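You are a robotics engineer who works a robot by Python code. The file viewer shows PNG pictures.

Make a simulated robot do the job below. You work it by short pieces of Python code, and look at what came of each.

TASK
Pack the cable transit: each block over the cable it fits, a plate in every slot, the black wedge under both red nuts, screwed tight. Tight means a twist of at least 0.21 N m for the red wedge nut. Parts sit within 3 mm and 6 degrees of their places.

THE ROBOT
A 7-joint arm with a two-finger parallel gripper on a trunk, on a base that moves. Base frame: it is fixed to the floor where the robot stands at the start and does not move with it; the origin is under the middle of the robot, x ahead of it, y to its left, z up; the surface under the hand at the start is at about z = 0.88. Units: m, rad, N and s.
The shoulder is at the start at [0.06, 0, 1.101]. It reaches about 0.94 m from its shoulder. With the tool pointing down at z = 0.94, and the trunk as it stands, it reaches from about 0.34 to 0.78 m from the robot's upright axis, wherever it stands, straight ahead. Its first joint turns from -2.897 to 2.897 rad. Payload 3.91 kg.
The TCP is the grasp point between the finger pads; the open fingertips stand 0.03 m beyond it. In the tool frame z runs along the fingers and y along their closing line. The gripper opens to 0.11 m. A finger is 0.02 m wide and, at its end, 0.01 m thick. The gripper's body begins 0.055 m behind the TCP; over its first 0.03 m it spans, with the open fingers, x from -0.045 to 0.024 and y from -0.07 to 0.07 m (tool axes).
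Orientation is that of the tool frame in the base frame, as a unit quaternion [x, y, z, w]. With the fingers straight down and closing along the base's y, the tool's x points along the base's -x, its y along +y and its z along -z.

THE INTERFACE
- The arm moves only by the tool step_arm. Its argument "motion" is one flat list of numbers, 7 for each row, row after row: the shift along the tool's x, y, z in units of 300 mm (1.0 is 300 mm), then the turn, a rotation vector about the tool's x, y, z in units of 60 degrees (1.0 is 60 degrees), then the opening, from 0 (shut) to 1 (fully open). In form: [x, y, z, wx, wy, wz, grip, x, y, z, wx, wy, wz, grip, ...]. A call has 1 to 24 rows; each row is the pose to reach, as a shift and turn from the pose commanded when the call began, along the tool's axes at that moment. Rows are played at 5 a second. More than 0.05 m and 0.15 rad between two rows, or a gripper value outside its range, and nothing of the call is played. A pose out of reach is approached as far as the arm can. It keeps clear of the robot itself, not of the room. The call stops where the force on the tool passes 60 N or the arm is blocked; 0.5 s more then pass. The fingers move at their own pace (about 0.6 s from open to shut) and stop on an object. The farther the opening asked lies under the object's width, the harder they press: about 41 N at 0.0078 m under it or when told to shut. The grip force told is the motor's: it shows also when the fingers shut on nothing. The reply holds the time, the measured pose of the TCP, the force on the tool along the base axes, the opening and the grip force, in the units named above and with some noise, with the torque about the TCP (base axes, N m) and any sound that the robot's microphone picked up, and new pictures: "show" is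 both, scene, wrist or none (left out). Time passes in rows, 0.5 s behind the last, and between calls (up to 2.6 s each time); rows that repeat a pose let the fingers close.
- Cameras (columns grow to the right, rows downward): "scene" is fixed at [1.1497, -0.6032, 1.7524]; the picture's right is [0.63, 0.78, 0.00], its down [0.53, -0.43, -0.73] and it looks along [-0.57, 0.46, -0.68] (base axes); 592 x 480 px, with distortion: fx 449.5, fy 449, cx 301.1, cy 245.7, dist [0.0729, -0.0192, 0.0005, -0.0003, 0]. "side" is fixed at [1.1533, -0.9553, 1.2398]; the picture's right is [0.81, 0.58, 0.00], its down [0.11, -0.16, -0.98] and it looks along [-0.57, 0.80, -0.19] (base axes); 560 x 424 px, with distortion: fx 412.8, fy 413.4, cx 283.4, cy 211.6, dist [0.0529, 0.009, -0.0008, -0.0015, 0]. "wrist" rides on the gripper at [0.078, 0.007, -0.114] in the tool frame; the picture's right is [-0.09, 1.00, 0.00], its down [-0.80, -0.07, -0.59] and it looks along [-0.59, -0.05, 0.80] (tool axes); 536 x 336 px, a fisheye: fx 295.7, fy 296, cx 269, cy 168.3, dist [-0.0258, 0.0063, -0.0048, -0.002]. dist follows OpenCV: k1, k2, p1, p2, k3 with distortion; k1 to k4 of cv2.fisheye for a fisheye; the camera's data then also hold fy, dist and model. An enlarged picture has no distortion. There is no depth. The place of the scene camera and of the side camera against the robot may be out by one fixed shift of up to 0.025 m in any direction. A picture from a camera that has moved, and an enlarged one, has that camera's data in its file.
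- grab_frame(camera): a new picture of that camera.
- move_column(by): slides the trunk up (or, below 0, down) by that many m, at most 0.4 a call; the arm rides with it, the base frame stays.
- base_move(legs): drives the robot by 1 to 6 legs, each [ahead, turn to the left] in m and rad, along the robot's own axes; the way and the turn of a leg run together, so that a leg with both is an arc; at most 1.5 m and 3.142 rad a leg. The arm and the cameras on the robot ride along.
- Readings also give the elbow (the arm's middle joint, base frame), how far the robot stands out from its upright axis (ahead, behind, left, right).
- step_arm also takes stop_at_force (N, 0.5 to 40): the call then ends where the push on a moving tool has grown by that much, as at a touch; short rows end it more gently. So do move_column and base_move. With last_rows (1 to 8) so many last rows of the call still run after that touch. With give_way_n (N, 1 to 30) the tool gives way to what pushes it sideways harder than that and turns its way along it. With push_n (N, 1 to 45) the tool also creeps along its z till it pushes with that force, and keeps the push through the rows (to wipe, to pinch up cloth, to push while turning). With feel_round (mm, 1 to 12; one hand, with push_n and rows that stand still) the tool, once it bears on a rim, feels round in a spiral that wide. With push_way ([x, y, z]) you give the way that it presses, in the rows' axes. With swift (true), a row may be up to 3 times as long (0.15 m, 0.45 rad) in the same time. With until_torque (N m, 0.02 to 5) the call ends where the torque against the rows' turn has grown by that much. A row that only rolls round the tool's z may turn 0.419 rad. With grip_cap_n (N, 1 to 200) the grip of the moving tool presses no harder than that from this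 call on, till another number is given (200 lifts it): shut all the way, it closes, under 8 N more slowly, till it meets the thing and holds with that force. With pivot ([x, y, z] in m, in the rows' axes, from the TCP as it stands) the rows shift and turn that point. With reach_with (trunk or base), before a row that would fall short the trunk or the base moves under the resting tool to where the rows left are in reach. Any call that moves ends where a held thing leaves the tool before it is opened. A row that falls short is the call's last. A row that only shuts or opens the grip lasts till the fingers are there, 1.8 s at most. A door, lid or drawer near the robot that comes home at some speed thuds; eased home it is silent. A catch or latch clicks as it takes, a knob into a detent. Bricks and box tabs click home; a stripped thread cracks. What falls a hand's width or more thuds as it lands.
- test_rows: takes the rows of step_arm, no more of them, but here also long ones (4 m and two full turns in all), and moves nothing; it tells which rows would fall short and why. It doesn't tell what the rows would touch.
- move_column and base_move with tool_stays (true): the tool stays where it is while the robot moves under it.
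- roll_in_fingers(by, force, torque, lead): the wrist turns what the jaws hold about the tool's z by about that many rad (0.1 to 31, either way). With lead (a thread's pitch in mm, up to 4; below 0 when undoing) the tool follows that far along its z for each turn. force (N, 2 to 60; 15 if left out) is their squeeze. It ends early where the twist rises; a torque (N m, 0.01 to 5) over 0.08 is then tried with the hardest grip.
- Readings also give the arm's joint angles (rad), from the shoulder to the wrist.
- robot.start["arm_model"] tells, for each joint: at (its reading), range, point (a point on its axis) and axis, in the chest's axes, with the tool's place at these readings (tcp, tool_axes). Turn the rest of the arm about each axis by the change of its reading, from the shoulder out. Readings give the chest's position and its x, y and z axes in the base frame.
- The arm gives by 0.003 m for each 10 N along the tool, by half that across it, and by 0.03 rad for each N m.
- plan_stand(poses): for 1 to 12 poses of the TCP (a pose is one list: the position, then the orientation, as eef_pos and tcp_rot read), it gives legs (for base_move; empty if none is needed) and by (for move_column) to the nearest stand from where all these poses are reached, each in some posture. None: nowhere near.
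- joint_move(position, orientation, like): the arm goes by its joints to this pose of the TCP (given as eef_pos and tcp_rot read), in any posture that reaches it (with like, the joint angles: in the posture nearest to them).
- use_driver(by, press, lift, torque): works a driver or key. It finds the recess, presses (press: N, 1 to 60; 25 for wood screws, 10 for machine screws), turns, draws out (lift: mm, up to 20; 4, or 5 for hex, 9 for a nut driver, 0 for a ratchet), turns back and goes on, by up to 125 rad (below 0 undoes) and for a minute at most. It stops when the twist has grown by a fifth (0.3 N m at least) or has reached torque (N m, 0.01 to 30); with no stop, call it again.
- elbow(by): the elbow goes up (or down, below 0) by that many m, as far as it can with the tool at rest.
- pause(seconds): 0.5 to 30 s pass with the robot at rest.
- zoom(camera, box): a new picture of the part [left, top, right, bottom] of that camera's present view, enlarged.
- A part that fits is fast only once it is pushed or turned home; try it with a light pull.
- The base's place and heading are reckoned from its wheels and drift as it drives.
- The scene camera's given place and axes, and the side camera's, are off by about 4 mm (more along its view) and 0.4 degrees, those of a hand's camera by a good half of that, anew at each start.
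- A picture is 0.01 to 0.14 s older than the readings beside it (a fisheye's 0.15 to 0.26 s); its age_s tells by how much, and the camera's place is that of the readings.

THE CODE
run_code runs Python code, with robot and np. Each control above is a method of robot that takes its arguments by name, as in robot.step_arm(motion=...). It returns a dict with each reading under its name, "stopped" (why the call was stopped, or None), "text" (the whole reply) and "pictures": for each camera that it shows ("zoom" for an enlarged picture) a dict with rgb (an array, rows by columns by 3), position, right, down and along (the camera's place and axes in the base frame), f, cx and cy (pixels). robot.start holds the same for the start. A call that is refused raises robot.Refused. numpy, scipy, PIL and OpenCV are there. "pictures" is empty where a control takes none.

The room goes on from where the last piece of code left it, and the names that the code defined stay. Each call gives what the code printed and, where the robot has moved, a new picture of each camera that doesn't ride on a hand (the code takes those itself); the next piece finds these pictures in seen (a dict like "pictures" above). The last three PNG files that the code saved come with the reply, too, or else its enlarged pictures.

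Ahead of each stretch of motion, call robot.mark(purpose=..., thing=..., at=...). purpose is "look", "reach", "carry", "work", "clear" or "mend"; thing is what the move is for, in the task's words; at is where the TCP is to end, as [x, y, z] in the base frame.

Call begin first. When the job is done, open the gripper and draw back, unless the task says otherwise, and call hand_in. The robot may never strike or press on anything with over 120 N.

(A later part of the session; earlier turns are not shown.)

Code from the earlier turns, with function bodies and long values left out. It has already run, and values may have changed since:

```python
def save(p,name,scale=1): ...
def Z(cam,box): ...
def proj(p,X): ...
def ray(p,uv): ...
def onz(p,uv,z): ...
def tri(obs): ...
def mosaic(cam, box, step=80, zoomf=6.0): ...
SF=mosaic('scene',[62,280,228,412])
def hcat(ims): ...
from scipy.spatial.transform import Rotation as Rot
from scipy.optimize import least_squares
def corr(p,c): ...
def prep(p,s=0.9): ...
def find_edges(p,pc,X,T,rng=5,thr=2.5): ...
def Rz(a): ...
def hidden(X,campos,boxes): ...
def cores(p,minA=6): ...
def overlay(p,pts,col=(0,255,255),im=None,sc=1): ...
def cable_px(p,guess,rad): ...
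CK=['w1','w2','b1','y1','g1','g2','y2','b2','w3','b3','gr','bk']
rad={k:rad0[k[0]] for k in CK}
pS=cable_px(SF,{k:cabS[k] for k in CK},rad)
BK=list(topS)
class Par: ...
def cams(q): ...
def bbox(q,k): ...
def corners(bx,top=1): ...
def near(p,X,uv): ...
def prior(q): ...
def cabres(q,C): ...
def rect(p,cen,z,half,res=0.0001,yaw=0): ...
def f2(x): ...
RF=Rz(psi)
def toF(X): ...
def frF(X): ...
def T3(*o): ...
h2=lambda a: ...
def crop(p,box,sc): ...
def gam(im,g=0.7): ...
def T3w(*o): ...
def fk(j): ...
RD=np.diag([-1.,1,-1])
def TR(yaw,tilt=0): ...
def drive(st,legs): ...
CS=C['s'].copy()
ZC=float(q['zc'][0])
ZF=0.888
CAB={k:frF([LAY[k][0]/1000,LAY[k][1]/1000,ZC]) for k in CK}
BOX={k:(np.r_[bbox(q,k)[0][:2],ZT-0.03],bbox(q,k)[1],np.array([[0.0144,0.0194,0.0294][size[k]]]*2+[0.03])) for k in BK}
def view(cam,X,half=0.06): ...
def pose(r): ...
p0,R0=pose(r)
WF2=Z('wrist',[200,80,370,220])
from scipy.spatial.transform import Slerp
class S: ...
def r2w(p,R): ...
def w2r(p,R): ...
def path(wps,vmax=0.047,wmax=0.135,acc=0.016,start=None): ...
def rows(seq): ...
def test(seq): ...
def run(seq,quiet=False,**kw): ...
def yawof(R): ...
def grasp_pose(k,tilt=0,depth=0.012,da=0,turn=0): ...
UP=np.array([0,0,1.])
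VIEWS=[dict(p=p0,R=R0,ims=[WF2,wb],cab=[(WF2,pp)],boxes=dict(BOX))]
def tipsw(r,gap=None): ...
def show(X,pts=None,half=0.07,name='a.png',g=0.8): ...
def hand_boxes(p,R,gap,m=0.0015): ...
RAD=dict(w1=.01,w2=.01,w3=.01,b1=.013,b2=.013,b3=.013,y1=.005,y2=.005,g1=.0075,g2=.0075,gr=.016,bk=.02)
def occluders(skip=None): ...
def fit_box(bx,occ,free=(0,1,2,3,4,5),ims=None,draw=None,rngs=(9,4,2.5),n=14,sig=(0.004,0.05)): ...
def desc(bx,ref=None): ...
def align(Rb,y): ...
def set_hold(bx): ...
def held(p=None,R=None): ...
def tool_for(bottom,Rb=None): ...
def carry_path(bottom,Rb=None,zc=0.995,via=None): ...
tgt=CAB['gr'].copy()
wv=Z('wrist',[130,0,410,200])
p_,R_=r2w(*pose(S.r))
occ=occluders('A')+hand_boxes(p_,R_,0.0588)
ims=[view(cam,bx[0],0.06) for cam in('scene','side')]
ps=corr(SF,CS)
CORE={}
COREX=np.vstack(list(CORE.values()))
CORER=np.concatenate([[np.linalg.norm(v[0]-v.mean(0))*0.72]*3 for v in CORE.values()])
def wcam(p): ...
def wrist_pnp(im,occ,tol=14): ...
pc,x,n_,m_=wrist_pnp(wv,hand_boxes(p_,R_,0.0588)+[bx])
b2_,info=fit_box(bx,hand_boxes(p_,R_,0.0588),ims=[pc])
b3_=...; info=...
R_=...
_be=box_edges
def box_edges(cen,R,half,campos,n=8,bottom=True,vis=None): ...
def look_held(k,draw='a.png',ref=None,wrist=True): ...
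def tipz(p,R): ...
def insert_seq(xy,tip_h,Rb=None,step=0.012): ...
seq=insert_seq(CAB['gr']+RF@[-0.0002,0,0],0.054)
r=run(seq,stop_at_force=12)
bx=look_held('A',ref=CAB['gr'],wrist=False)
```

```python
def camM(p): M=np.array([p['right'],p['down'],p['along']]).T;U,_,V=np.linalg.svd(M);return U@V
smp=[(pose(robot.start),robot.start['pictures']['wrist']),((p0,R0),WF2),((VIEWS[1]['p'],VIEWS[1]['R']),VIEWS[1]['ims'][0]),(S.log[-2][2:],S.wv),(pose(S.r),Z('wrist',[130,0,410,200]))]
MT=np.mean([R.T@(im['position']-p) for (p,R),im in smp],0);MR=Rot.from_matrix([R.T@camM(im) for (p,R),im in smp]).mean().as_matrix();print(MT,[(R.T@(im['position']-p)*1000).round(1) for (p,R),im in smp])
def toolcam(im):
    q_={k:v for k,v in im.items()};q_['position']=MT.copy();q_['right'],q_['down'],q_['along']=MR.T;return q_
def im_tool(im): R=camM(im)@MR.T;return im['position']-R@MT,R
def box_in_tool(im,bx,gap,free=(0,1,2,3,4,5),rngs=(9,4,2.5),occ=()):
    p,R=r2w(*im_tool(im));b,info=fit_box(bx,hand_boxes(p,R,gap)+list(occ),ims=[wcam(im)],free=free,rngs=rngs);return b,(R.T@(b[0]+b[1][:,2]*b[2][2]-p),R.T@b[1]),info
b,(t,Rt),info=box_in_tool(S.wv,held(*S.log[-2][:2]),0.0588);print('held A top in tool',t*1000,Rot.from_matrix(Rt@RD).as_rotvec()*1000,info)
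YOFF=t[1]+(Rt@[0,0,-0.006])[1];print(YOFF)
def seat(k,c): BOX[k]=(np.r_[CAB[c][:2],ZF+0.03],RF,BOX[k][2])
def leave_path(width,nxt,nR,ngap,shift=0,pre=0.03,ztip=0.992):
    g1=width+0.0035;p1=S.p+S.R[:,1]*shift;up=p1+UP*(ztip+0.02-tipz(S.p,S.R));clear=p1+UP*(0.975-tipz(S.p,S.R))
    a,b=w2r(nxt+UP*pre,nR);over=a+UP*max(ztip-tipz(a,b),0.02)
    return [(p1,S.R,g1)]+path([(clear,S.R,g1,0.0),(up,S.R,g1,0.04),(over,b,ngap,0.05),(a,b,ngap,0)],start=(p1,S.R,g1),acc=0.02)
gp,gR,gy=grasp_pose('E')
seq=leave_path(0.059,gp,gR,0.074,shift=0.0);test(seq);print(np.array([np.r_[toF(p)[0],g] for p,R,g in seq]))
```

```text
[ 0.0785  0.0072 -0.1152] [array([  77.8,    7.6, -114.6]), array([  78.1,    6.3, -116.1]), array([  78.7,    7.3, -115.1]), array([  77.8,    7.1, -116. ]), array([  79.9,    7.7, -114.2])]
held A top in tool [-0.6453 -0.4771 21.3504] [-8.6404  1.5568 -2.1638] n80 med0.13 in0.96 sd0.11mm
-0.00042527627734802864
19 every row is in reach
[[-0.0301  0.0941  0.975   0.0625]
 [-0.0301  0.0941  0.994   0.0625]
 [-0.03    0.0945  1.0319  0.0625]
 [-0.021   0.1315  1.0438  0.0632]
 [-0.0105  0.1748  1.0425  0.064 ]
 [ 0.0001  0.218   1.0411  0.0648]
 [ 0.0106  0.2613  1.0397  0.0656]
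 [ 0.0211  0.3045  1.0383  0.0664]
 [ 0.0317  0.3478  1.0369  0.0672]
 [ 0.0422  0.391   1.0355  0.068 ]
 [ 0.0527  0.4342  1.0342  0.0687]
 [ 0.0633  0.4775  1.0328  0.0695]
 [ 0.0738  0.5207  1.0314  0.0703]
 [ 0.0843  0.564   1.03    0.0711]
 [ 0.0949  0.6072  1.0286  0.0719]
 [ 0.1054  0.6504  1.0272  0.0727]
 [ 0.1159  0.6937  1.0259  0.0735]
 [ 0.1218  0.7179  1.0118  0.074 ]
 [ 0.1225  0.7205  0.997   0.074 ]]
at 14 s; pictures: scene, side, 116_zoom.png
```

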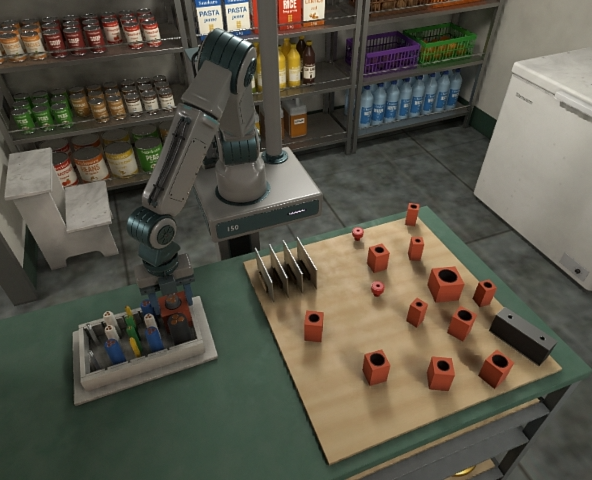

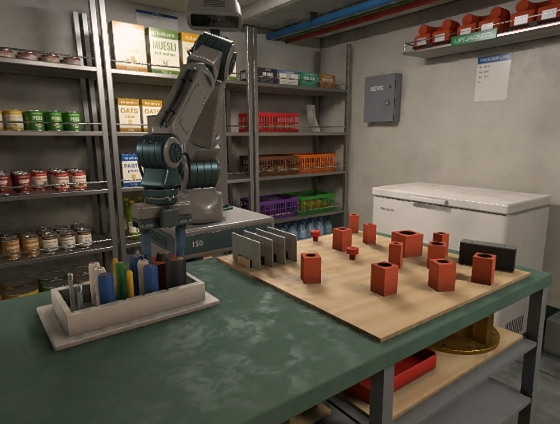

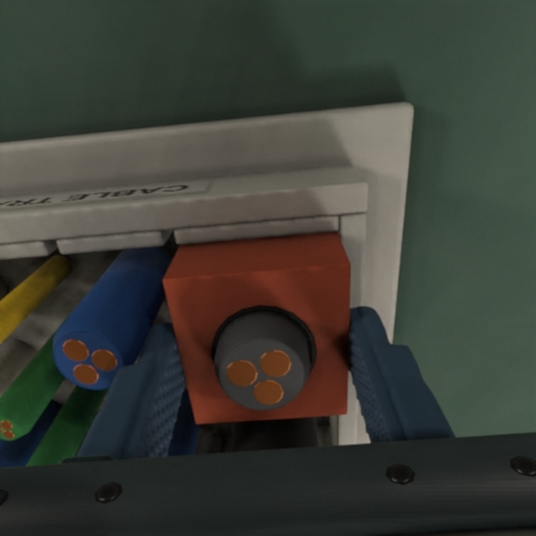

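```python
def release(k,width,shift=0,ztip=0.982):
    g1=width+0.0035;p1=S.p+S.R[:,1]*shift;up=p1+UP*(ztip-tipz(S.p,S.R))
    robot.mark(purpose='clear',thing=k,at=list(up))
    return run([(p1,S.R,g1)]+path([(up,S.R,g1,0)],start=(p1,S.R,g1),acc=0.012))
def check_seat(k,c,draw='a.png'):
    b0=(np.r_[CAB[c][:2],ZF+0.03],RF,BOX[k][2]);wv=Z('wrist',[130,0,410,200]);p,R=r2w(*im_tool(wv));hb=hand_boxes(p,R,S.g)
    cabs=[(CAB[j]-UP*0.04,RF,np.array([RAD[j]+.0015,RAD[j]+.0015,0.041])) for j in CK]
    pc,x,n_,m_=wrist_pnp(wv,hb);occ=occluders(k)+hb+[(frF([-0.068,0.012,0.9055]),RF,np.array([0.008,0.122,0.018]))]
    ims=[view(cam,b0[0]+UP*0.03,0.05) for cam in('scene','side')]
    b,info=fit_box(b0,occ,ims=ims+([pc] if n_>=6 else []),free=(0,1,2,5),rngs=(5,3,2));print(k,'on',c,n_,info,desc(b,CAB[c]));BOX[k]=b
    pts=np.vstack([box_edges(*b,None,n=6,vis=[(0,1),(1,2),(2,3),(3,0)])[0]])
    if draw: save(hcat([overlay(dict(rgb=gam(i['rgb'])),proj(i,pts),sc=1.2) for i in ims+[pc]]),draw)
    return b
r=release('block for the grey cable',0.059)
b=check_seat('A','gr')
wv=Z('wrist',[130,0,410,200]);print((im_tool(wv)[0]-S.p)@RF*1000,Rot.from_matrix(im_tool(wv)[1]@S.R.T).as_rotvec()@RF*1000)
```

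```text
t 15.4 err mm [ 0.6 -0.5  0.9] mrad [1.8 3.7 1.6] F [-0.5  0.4 -0.7] gap 0.0628 0.1 elbow z 1.4167 j [0.08, 0.513, -0.675, 1.894, 0.396, 0.873, -0.951]
A on gr 9 n119 med0.30 in0.86 sd0.08mm bottom [-0.14 -0.21 -0.28] top [-0.14 -0.21 59.12] yaw 0.14 lean(a,b) [0. 0.] deg
[-0.038   0.179   0.6232] [2.2207 0.413  0.3846]
at 15 s; pictures: scene, side
```

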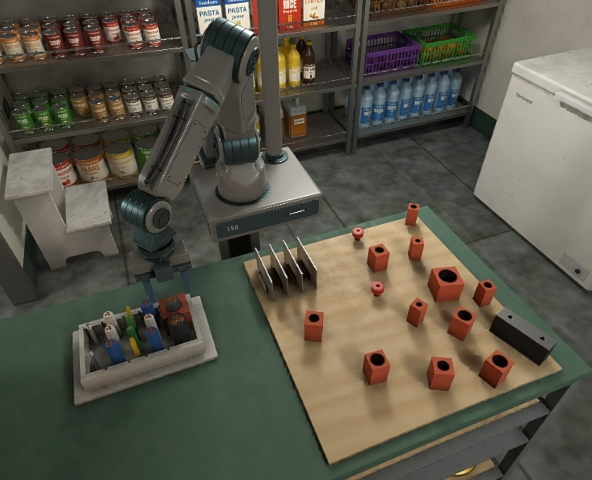

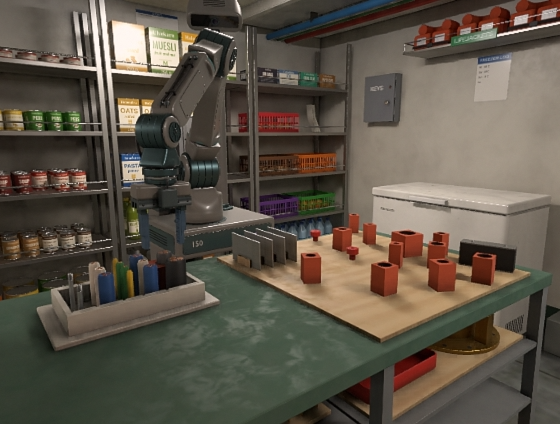

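```python
_save=save
def save(p,name,scale=1):
    a=p['rgb'] if isinstance(p,dict) else p;_save(a,name,min(scale,1900/a.shape[1]))
CAL=[]
def reach(k,label,tilt=0,turn=0,da=0,depth=0.012,pre=0.03,margin=0.016,via=None,ztip=0.995):
    gp,gR,gy=grasp_pose(k,tilt,depth,da,turn);S.gp,S.gR,S.gy=gp,gR,gy;S.gopt=dict(tilt=tilt,turn=turn,da=da,depth=depth);w_=2*BOX[k][2][1]
    a,b=w2r(gp+UP*pre,gR);over=a+UP*max(ztip-tipz(a,b),0.025)
    first=S.p+(over-S.p)*0.12;first[2]=S.p[2]+max(0,1.005-tipz(S.p,S.R))
    R1=Slerp([0,1],Rot.from_matrix([S.R,b]))(0.1).as_matrix()
    seq=path([(first,R1,S.g,0.04)]+(via or [])+[(over,b,w_+margin,0.06),(a,b,w_+margin,0)])
    t=robot.test_rows(motion=rows(seq[:24]))['text']
    if 'every row is in reach' not in t: print(t);return None
    robot.mark(purpose='reach',thing=label,at=list(w2r(gp,gR)[0]))
    return run(seq)
def measure_pre(k,draw='b.png'):
    wv=Z('wrist',[130,0,410,200]);p,R=r2w(*im_tool(wv))
    b,(t,Rt),info=box_in_tool(wv,BOX[k],S.g,free=(0,1,2,5),occ=[v for j,v in BOX.items() if j!=k])
    d=R.T@(b[0]-BOX[k][0]);d[1]-=YOFF;dy=(yawof(b[1])-yawof(BOX[k][1]))
    e=R.T@(p-r2w(S.p,S.R)[0]);eR=Rot.from_matrix(r2w(S.p,S.R)[1].T@R).as_rotvec()
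    print(k,info,'seen minus model, tool axes mm',(d*1000).round(2),'yaw',np.degrees(dy).round(2),'| track',(e*1000).round(2),(eR*1000).round(1))
    CAL.append((k,wv,BOX[k],S.W.copy()))
    if draw: save(overlay(wv,proj(wcam(wv),box_edges(*b,wv['position'],n=8)[0]),sc=1.3),draw)
    return d,dy,e
gp,gR,gy=grasp_pose('E')
r=reach('E','block for the black cable')
d,dy,e=measure_pre('E')
k_,wv_,bx_=('A',VIEWS[1]['ims'][0],VIEWS[1]['boxes']['A']);bx_=(np.r_[bx_[0][:2],0.9163],bx_[1],np.r_[bx_[2][:2],0.0297])
b,_,info=box_in_tool(wv_,bx_,0.074,free=(0,1,2,5));print('A earlier',info,im_tool(wv_)[1].T@(b[0]-bx_[0])*1000,np.degrees(yawof(b[1])-yawof(bx_[1])))
show(gp-UP*0.01,np.vstack([tipsw(S.r)]),half=0.06)
```

```text
t 19.4 err mm [ 0.7 -0.1 -0.4] mrad [ 2.   2.  -5.8] F [-1.2  0.5  0.8] gap 0.075 0.0 elbow z 1.3007 j [-0.859, 0.927, -0.548, 1.148, 0.468, 1.185, 0.579]
E n98 med0.16 in0.99 sd0.13mm seen minus model, tool axes mm [-0.92 -0.34  3.08] yaw -0.05 | track [-0.83 -0.46 -0.32] [1.3 0.9 4.2]
A earlier n98 med0.13 in0.96 sd0.17mm [-1.1416  0.1373  3.5547] -0.019270163760565104
at 19 s; pictures: scene, side, b.png, a.png
```

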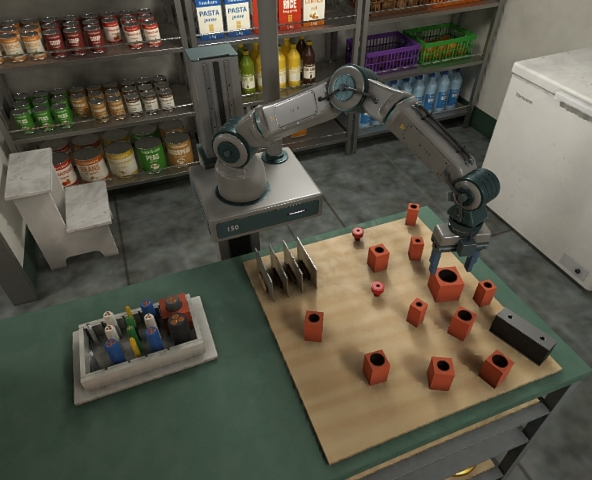

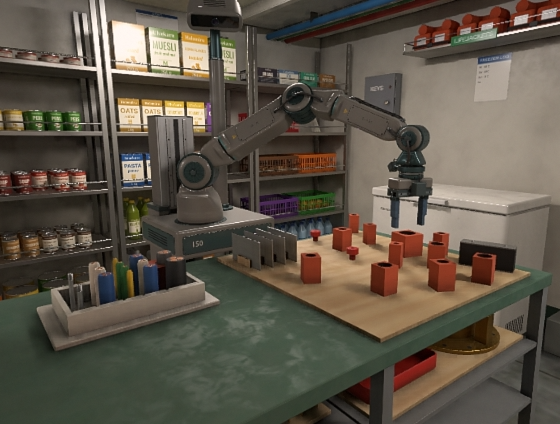

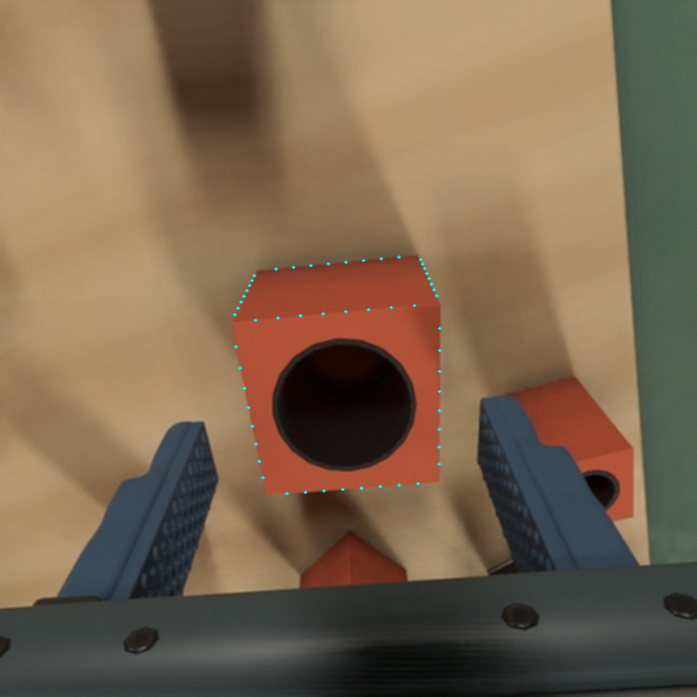

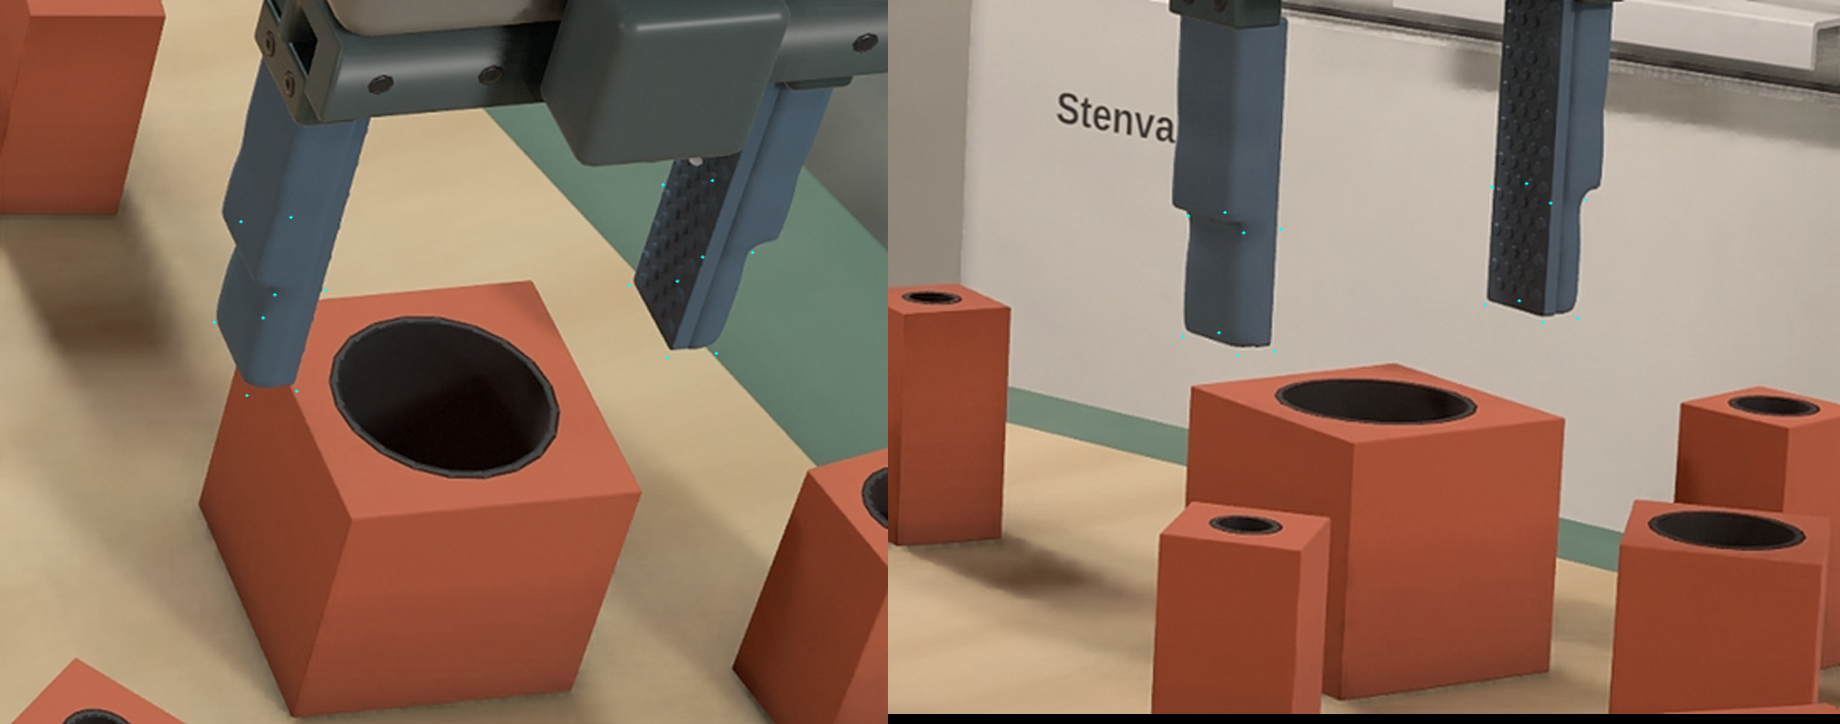

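```python
S.W[2]=-0.002
def grip(k,d=None,e=None,squeeze=0.009):
    w_=2*BOX[k][2][1];dy=0 if d is None else d[1]-e[1]
    a,b=w2r(S.gp+S.gR[:,1]*dy,S.gR)
    r=run(path([(a,b,S.g,0)],acc=0.01)+[(a,b,max(w_-squeeze,0))])
    c,Rb,h=BOX[k];set_hold((c+S.gR[:,1]*dy,align(Rb,S.gy),h));return r
def carry(k,label,xy,zb=0.976,Rb=None,via=None,zc=0.995):
    t=np.r_[xy[:2],zb];seq=carry_path(t,Rb,via=via,zc=zc);tx=robot.test_rows(motion=rows(seq[:24]))['text']
    if 'every row is in reach' not in tx: print(tx);return None
    robot.mark(purpose='carry',thing=label,at=list(tool_for(np.r_[xy[:2],ZF+0.008],Rb)[0]));return run(seq)
r=grip('E',d,e);assert abs(r['finger_gap']-0.0588)<0.002 and r['finger_force']>20
r=carry('E','block for the black cable',CAB['bk'])
bx=look_held('E',ref=CAB['bk'])
```

```text
t 20.8 err mm [ 0.7 -2.   0.8] mrad [ 2.   2.  -5.8] F [-0.4  0.7  1.3] gap 0.0586 36.1 elbow z 1.2905 j [-0.855, 0.96, -0.531, 1.176, 0.478, 1.126, 0.571]
t 25.1 err mm [ 1.1 -0.2  0.8] mrad [ 2.   0.3 -0.9] F [ 0.3  0.1 -2.7] gap 0.0586 36.4 elbow z 1.405 j [0.072, 0.569, -0.661, 1.662, 0.393, 1.051, -0.857]
E fixed n160 med0.26 in0.96 sd0.04mm bottom [ 0.74  1.7  87.83] top [  0.59   1.51 147.23] yaw 0.26 lean(a,b) [-0.14 -0.18] deg
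E wrist 17 0.22 n78 med0.11 in0.96 sd0.11mm bottom [ 1.08  1.32 87.06] top [  1.2    1.18 146.46] yaw 0.19 lean(a,b) [ 0.12 -0.13] deg
at 25 s; pictures: scene, side, a.png
```

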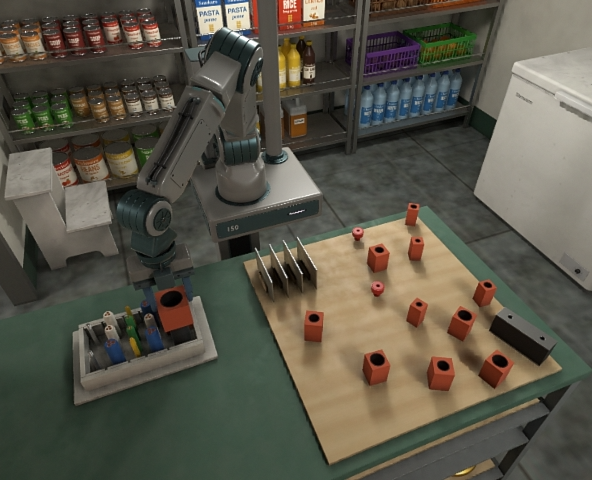

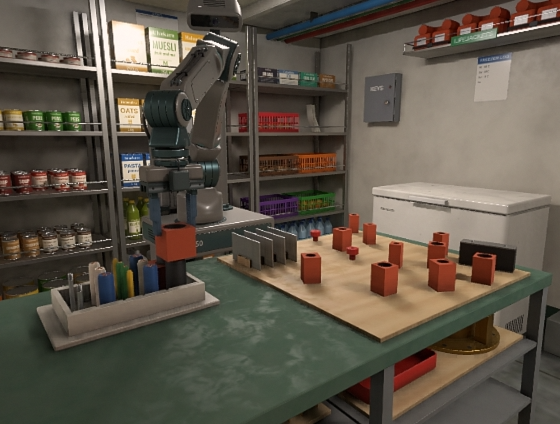

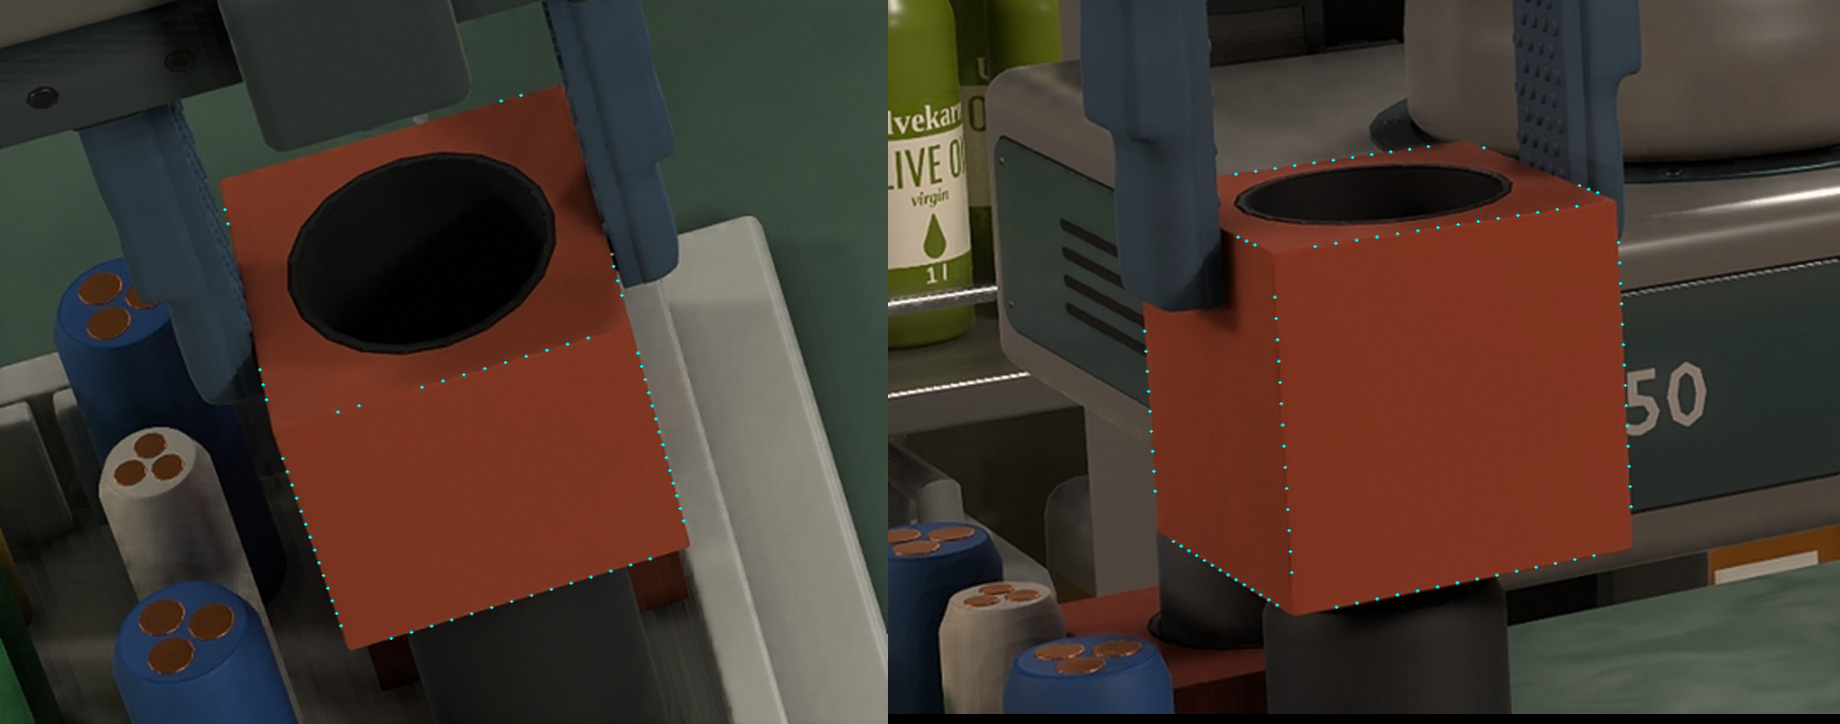

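```python
def insert(k,c,bx,tip_h,bias=(0,0),force=12,Rb=None):
    set_hold(bx);seq=insert_seq(CAB[c]+RF@[bias[0]/1000,bias[1]/1000,0],tip_h,Rb)
    r=run(seq,stop_at_force=force);print('moment',(np.array(r['moment'])@RF).round(2),'planned',desc(held(*seq[-1][:2]),CAB[c]));return r
r=insert('E','bk',bx,0.054,bias=(0,-0.25))
if not r['stopped']:
    r=release('block for the black cable',0.0588);b=check_seat('E','bk')
```

```text
t 28.9 err mm [ 0.7 -0.1 -0.2] mrad [ 4.8 -0.3  3.1] F [-0.8  0.4 -1.8] gap 0.0586 36.6 elbow z 1.3744 j [0.11, 0.684, -0.611, 1.733, 0.489, 0.883, -0.932]
moment [-0.    0.04 -0.03] planned bottom [ 0.   -0.25  6.34] top [ 0.   -0.25 65.74] yaw 0.00 lean(a,b) [-0.  0.] deg
t 30.2 err mm [ 2.1  0.1 -1.4] mrad [ 4.8 -0.3  3.1] F [ 0.3  0.2 -0.5] gap 0.0618 0.1 elbow z 1.3917 j [0.091, 0.627, -0.637, 1.702, 0.44, 0.962, -0.895]
E on bk 14 n134 med0.39 in0.88 sd0.04mm bottom [-0.06  0.18 -0.2 ] top [-0.06  0.18 59.2 ] yaw 0.08 lean(a,b) [0. 0.] deg
at 30 s; pictures: scene, side, a.png
```

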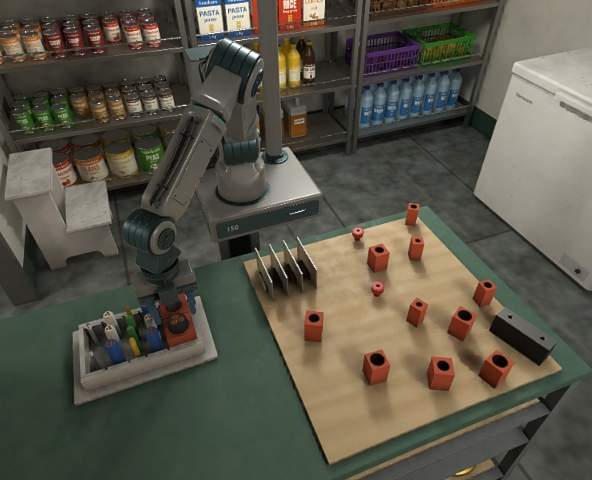

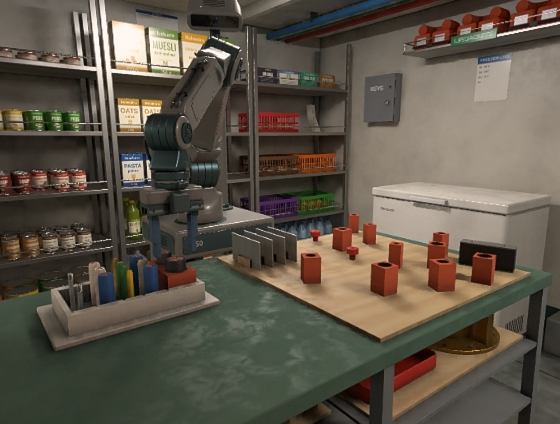

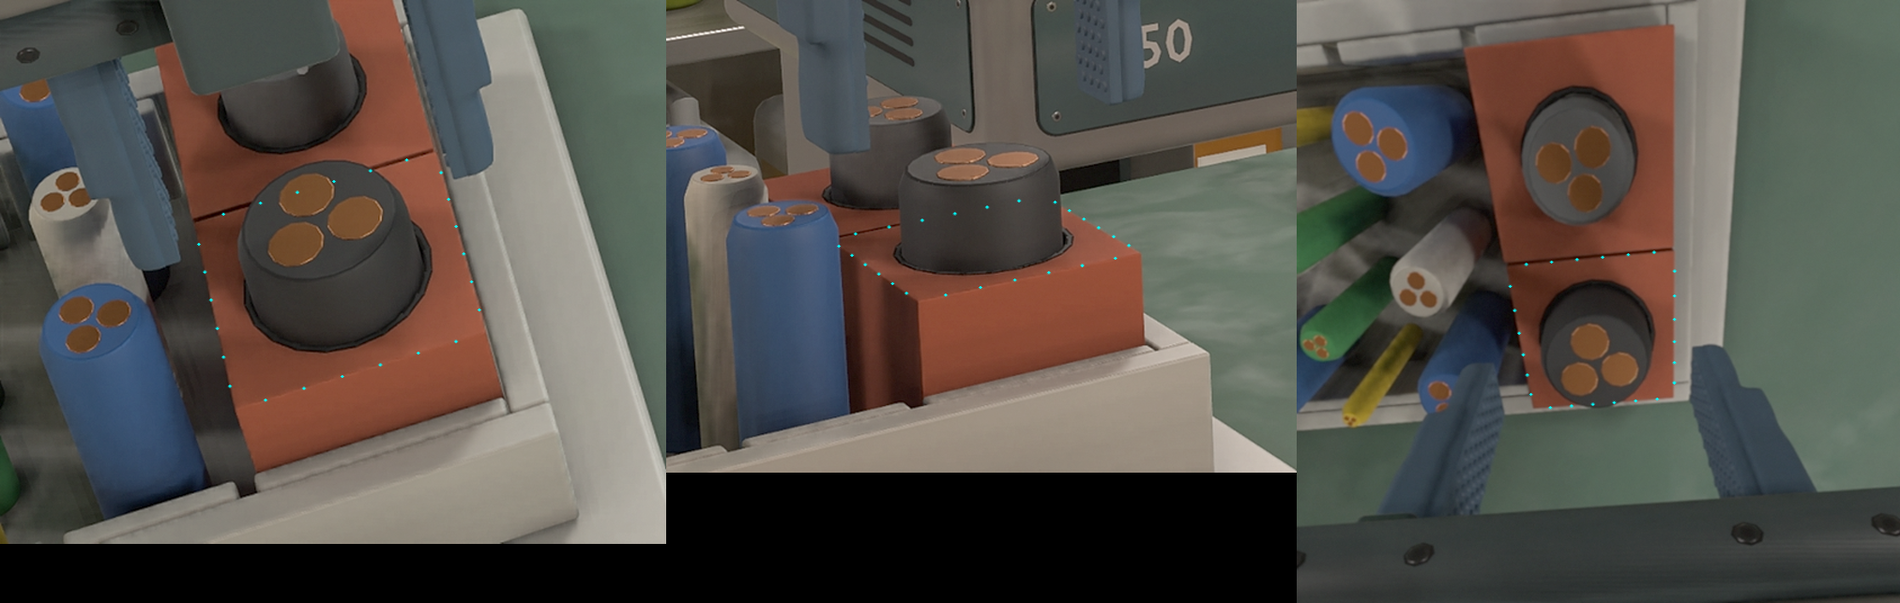

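```python
FF=RF@[-0.0009,-0.0014,0]
def fetch(k,c,label,ff=None,**kw):
    r=reach(k,label,**kw);assert r is not None and not r['stopped']
    d,dy,e=measure_pre(k);assert abs(d[1])<0.003 and abs(dy)<0.03
    r=grip(k,d,e);assert abs(r['finger_gap']-2*BOX[k][2][1])<0.0025 and r['finger_force']>20
    r=carry(k,label,CAB[c]+(FF if ff is None else ff));assert r is not None and not r['stopped']
    return look_held(k,ref=CAB[c])
def place(k,c,label,bx,tip_h,bias=(0,0),**kw):
    r=insert(k,c,bx,tip_h,bias,**kw)
    if r['stopped'] or np.linalg.norm(r['contact_force'])>8: print('NOT released');return
    release(label,2*BOX[k][2][1]-0.0002);return check_seat(k,c,draw='c.png')
bx=fetch('D','y1','block for the near yellow cable')
```

```text
t 34.2 err mm [ 0.9 -1.1  1.1] mrad [-0.1 -2.  -5.6] F [-0.3 -0.5 -0.4] gap 0.0445 0.1 elbow z 1.3777 j [-1.15, 0.679, -0.611, 1.656, 0.454, 0.953, 0.761]
D n98 med0.08 in1.00 sd0.22mm seen minus model, tool axes mm [-1.1  -1.49  0.97] yaw -0.43 | track [-1.49 -0.8  -0.92] [ 2.7 -2.9  4.4]
t 35.7 err mm [0.7 0.2 0.3] mrad [-4.   0.2 -1.8] F [0.4 0.7 1.3] gap 0.0284 37.9 elbow z 1.3651 j [-1.131, 0.719, -0.581, 1.681, 0.48, 0.89, 0.742]
t 40.4 err mm [-0.9 -0.  -0.4] mrad [ 2.3 -1.7  1. ] F [-0.3  0.3 -0.3] gap 0.0284 37.9 elbow z 1.3993 j [0.223, 0.606, -0.787, 1.665, 0.478, 1.075, -1.157]
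D fixed n180 med0.29 in0.91 sd0.05mm bottom [ 0.21  1.29 87.3 ] top [  0.1   -0.18 146.68] yaw 0.04 lean(a,b) [-0.1  -1.41] deg
D wrist 5 0.12 n66 med0.09 in0.91 sd0.28mm bottom [ 0.06  1.58 89.17] top [  0.03   0.31 148.56] yaw -0.14 lean(a,b) [-0.03 -1.22] deg
at 40 s; pictures: scene, side, b.png, a.png
```

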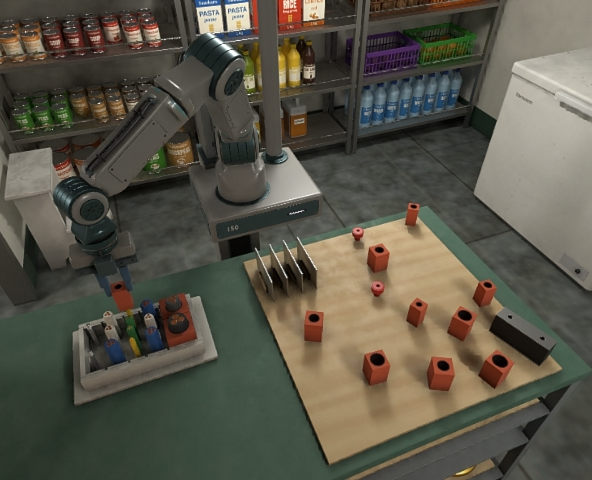

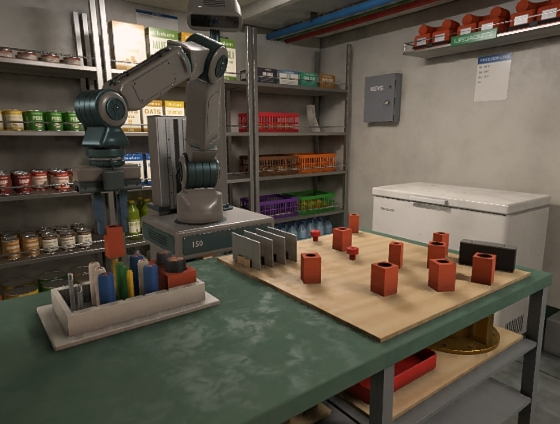

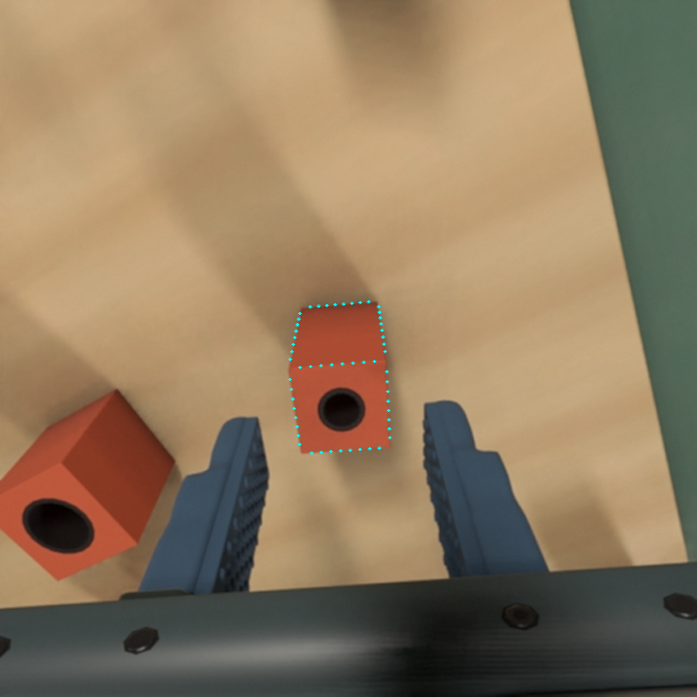

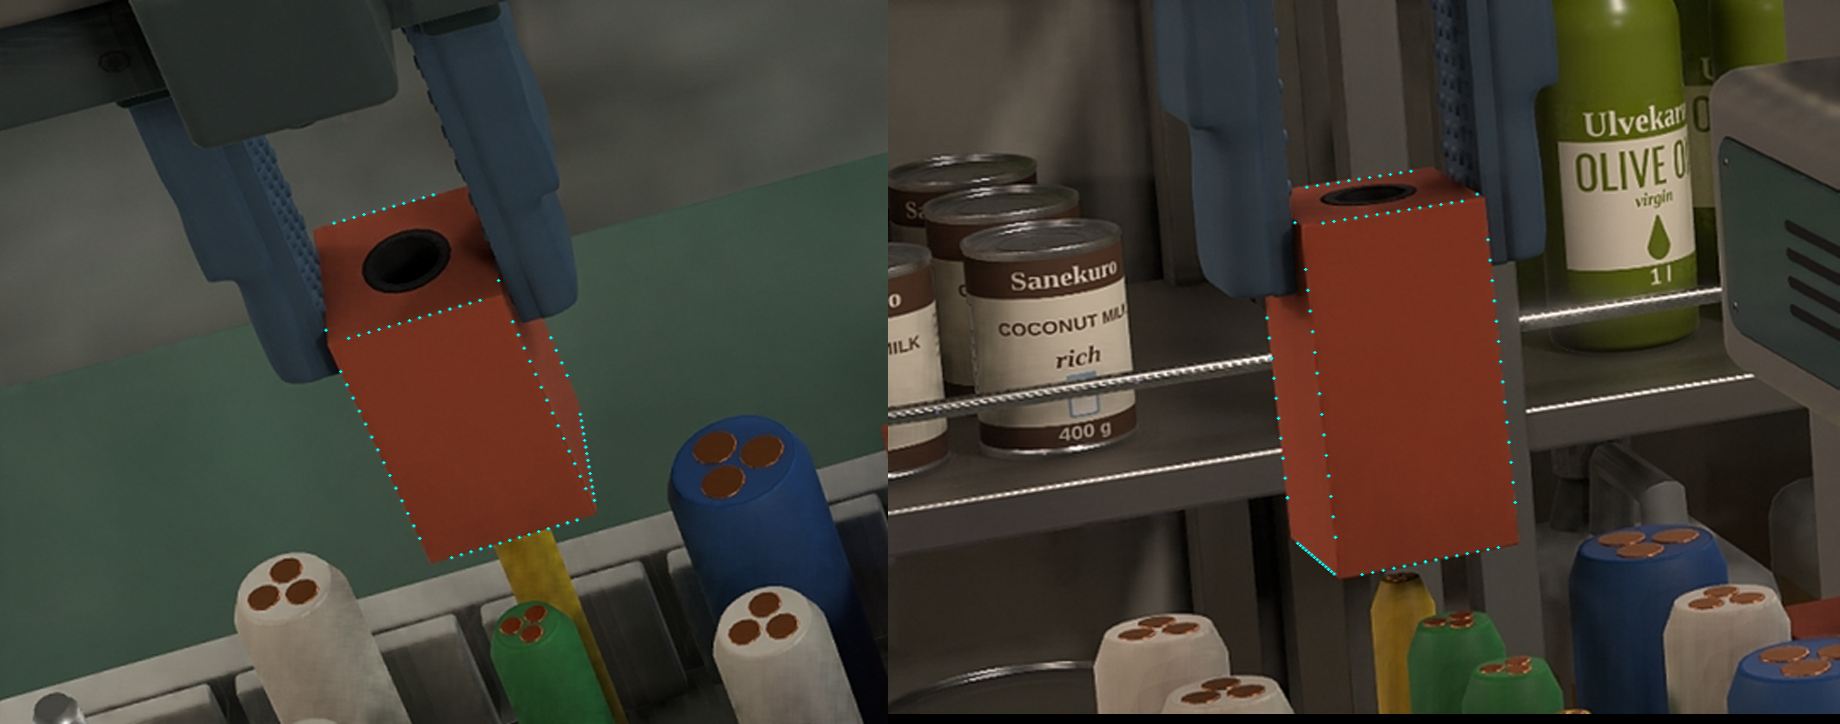

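```python
def place(k,c,label,bx,tip_h,bias=(0,0),shift=0,**kw):
    r=insert(k,c,bx,tip_h,bias,**kw)
    if r['stopped'] or np.linalg.norm(r['contact_force'])>8: print('NOT released');return
    release(label,2*BOX[k][2][1]-0.0003,shift=shift);return check_seat(k,c,draw='c.png')
b=place('D','y1','block for the near yellow cable',bx,0.054,bias=(-0.2,-0.2),shift=-0.0006)
```

```text
t 44.1 err mm [-0.5 -0.5 -0. ] mrad [-1.6 -1.7 -0.5] F [ 0.6  0.3 -0.4] gap 0.0284 37.4 elbow z 1.3728 j [0.265, 0.702, -0.702, 1.754, 0.548, 0.874, -1.206]
moment [-0.06  0.02 -0.03] planned bottom [-0.2  -0.2   5.86] top [-0.2  -0.2  65.26] yaw -0.00 lean(a,b) [0. 0.] deg
t 45.8 err mm [-1.1 -0.2 -0.5] mrad [-1.6 -1.7 -0.5] F [0.  0.5 0.1] gap 0.0325 0.1 elbow z 1.3886 j [0.23, 0.649, -0.759, 1.726, 0.513, 0.956, -1.183]
D on y1 1 n88 med0.25 in0.89 sd0.10mm bottom [-0.26 -0.31 -0.33] top [-0.26 -0.31 59.07] yaw 0.06 lean(a,b) [0. 0.] deg
at 46 s; pictures: scene, side, c.png
```

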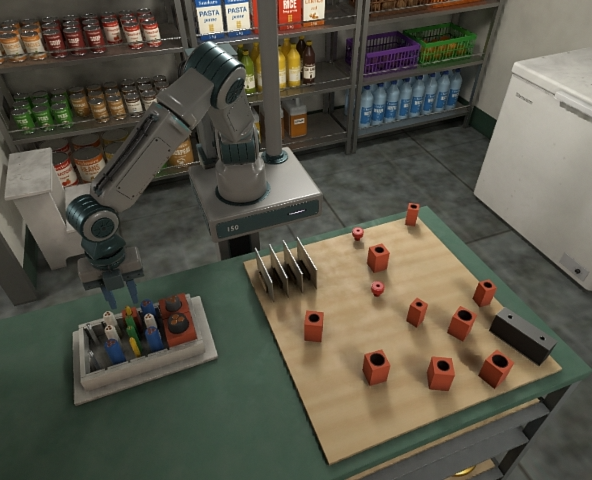

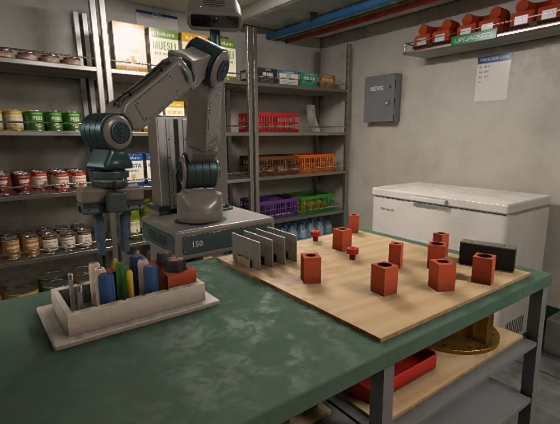

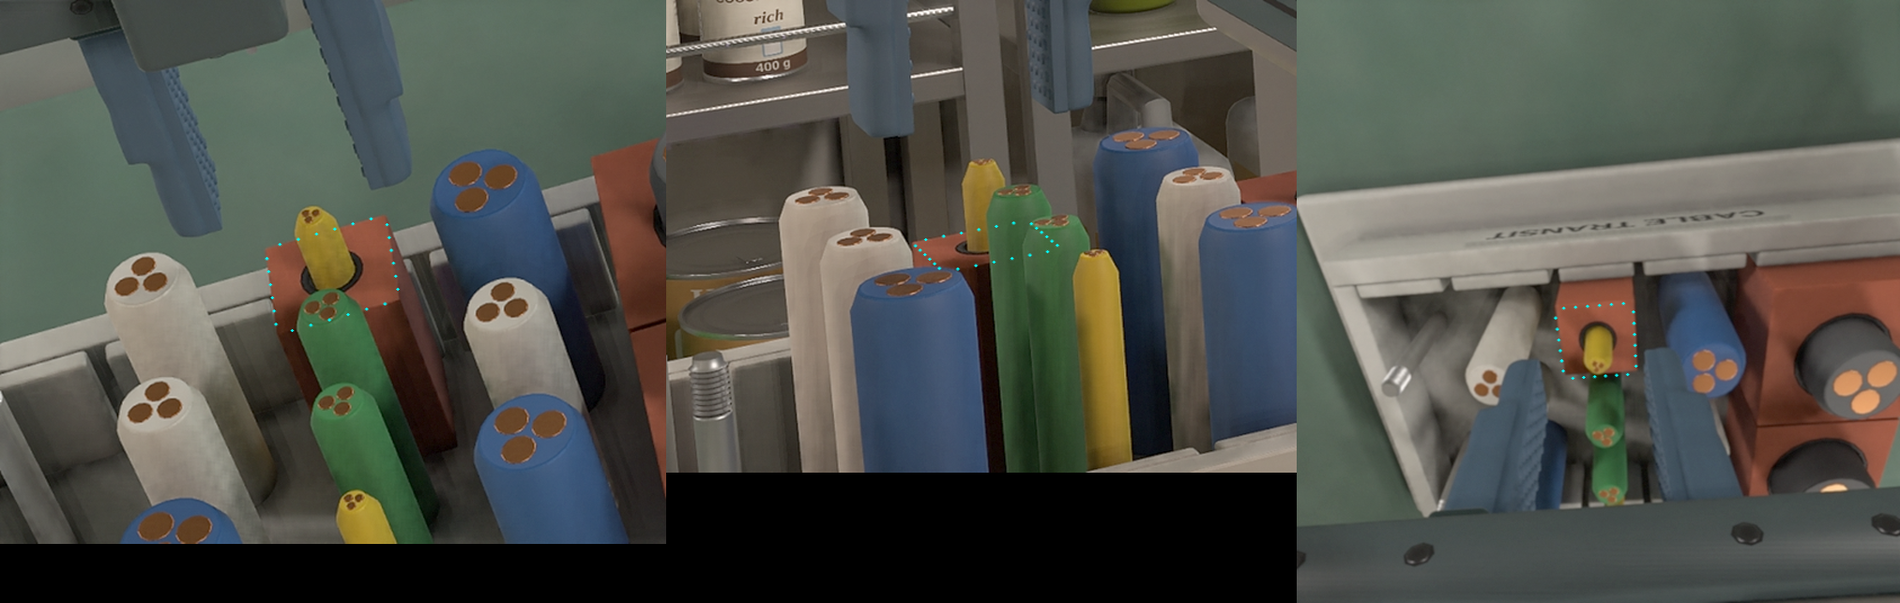

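```python
YOFF=-0.0009
bx=fetch('C','g1','block for the near green cable')
```

```text
t 50.9 err mm [-1.8 -0.3  0.2] mrad [-4.3 -1.3 -4.2] F [-0.5  1.1  0.4] gap 0.0444 0.0 elbow z 1.3907 j [-1.508, 0.627, -0.689, 1.789, 0.489, 0.906, 1.246]
C n98 med0.20 in0.97 sd0.25mm seen minus model, tool axes mm [ 0.31  0.16 -0.48] yaw 0.46 | track [ 1.27 -0.42 -2.87] [-0.8 -4.9  4.5]
t 52.2 err mm [ 0.2 -0.3  2.4] mrad [-4.3 -1.3 -4.2] F [0.7 0.2 0.7] gap 0.0285 35.9 elbow z 1.3813 j [-1.48, 0.672, -0.653, 1.805, 0.524, 0.845, 1.218]
t 57.0 err mm [-1.1 -0.6 -0.5] mrad [5.9 0.9 1. ] F [-0.7 -0.2 -0.9] gap 0.0285 36.0 elbow z 1.3777 j [0.178, 0.684, -0.846, 1.578, 0.552, 1.138, -1.155]
C fixed n186 med0.28 in0.88 sd0.05mm bottom [-0.48  0.95 86.42] top [ -0.39   0.37 145.81] yaw 0.74 lean(a,b) [ 0.09 -0.56] deg
C wrist 9 0.13 n82 med0.13 in0.93 sd0.25mm bottom [-1.3   1.23 89.08] top [ -1.16   0.83 148.48] yaw 0.92 lean(a,b) [ 0.14 -0.38] deg
at 57 s; pictures: scene, side, b.png, a.png
```

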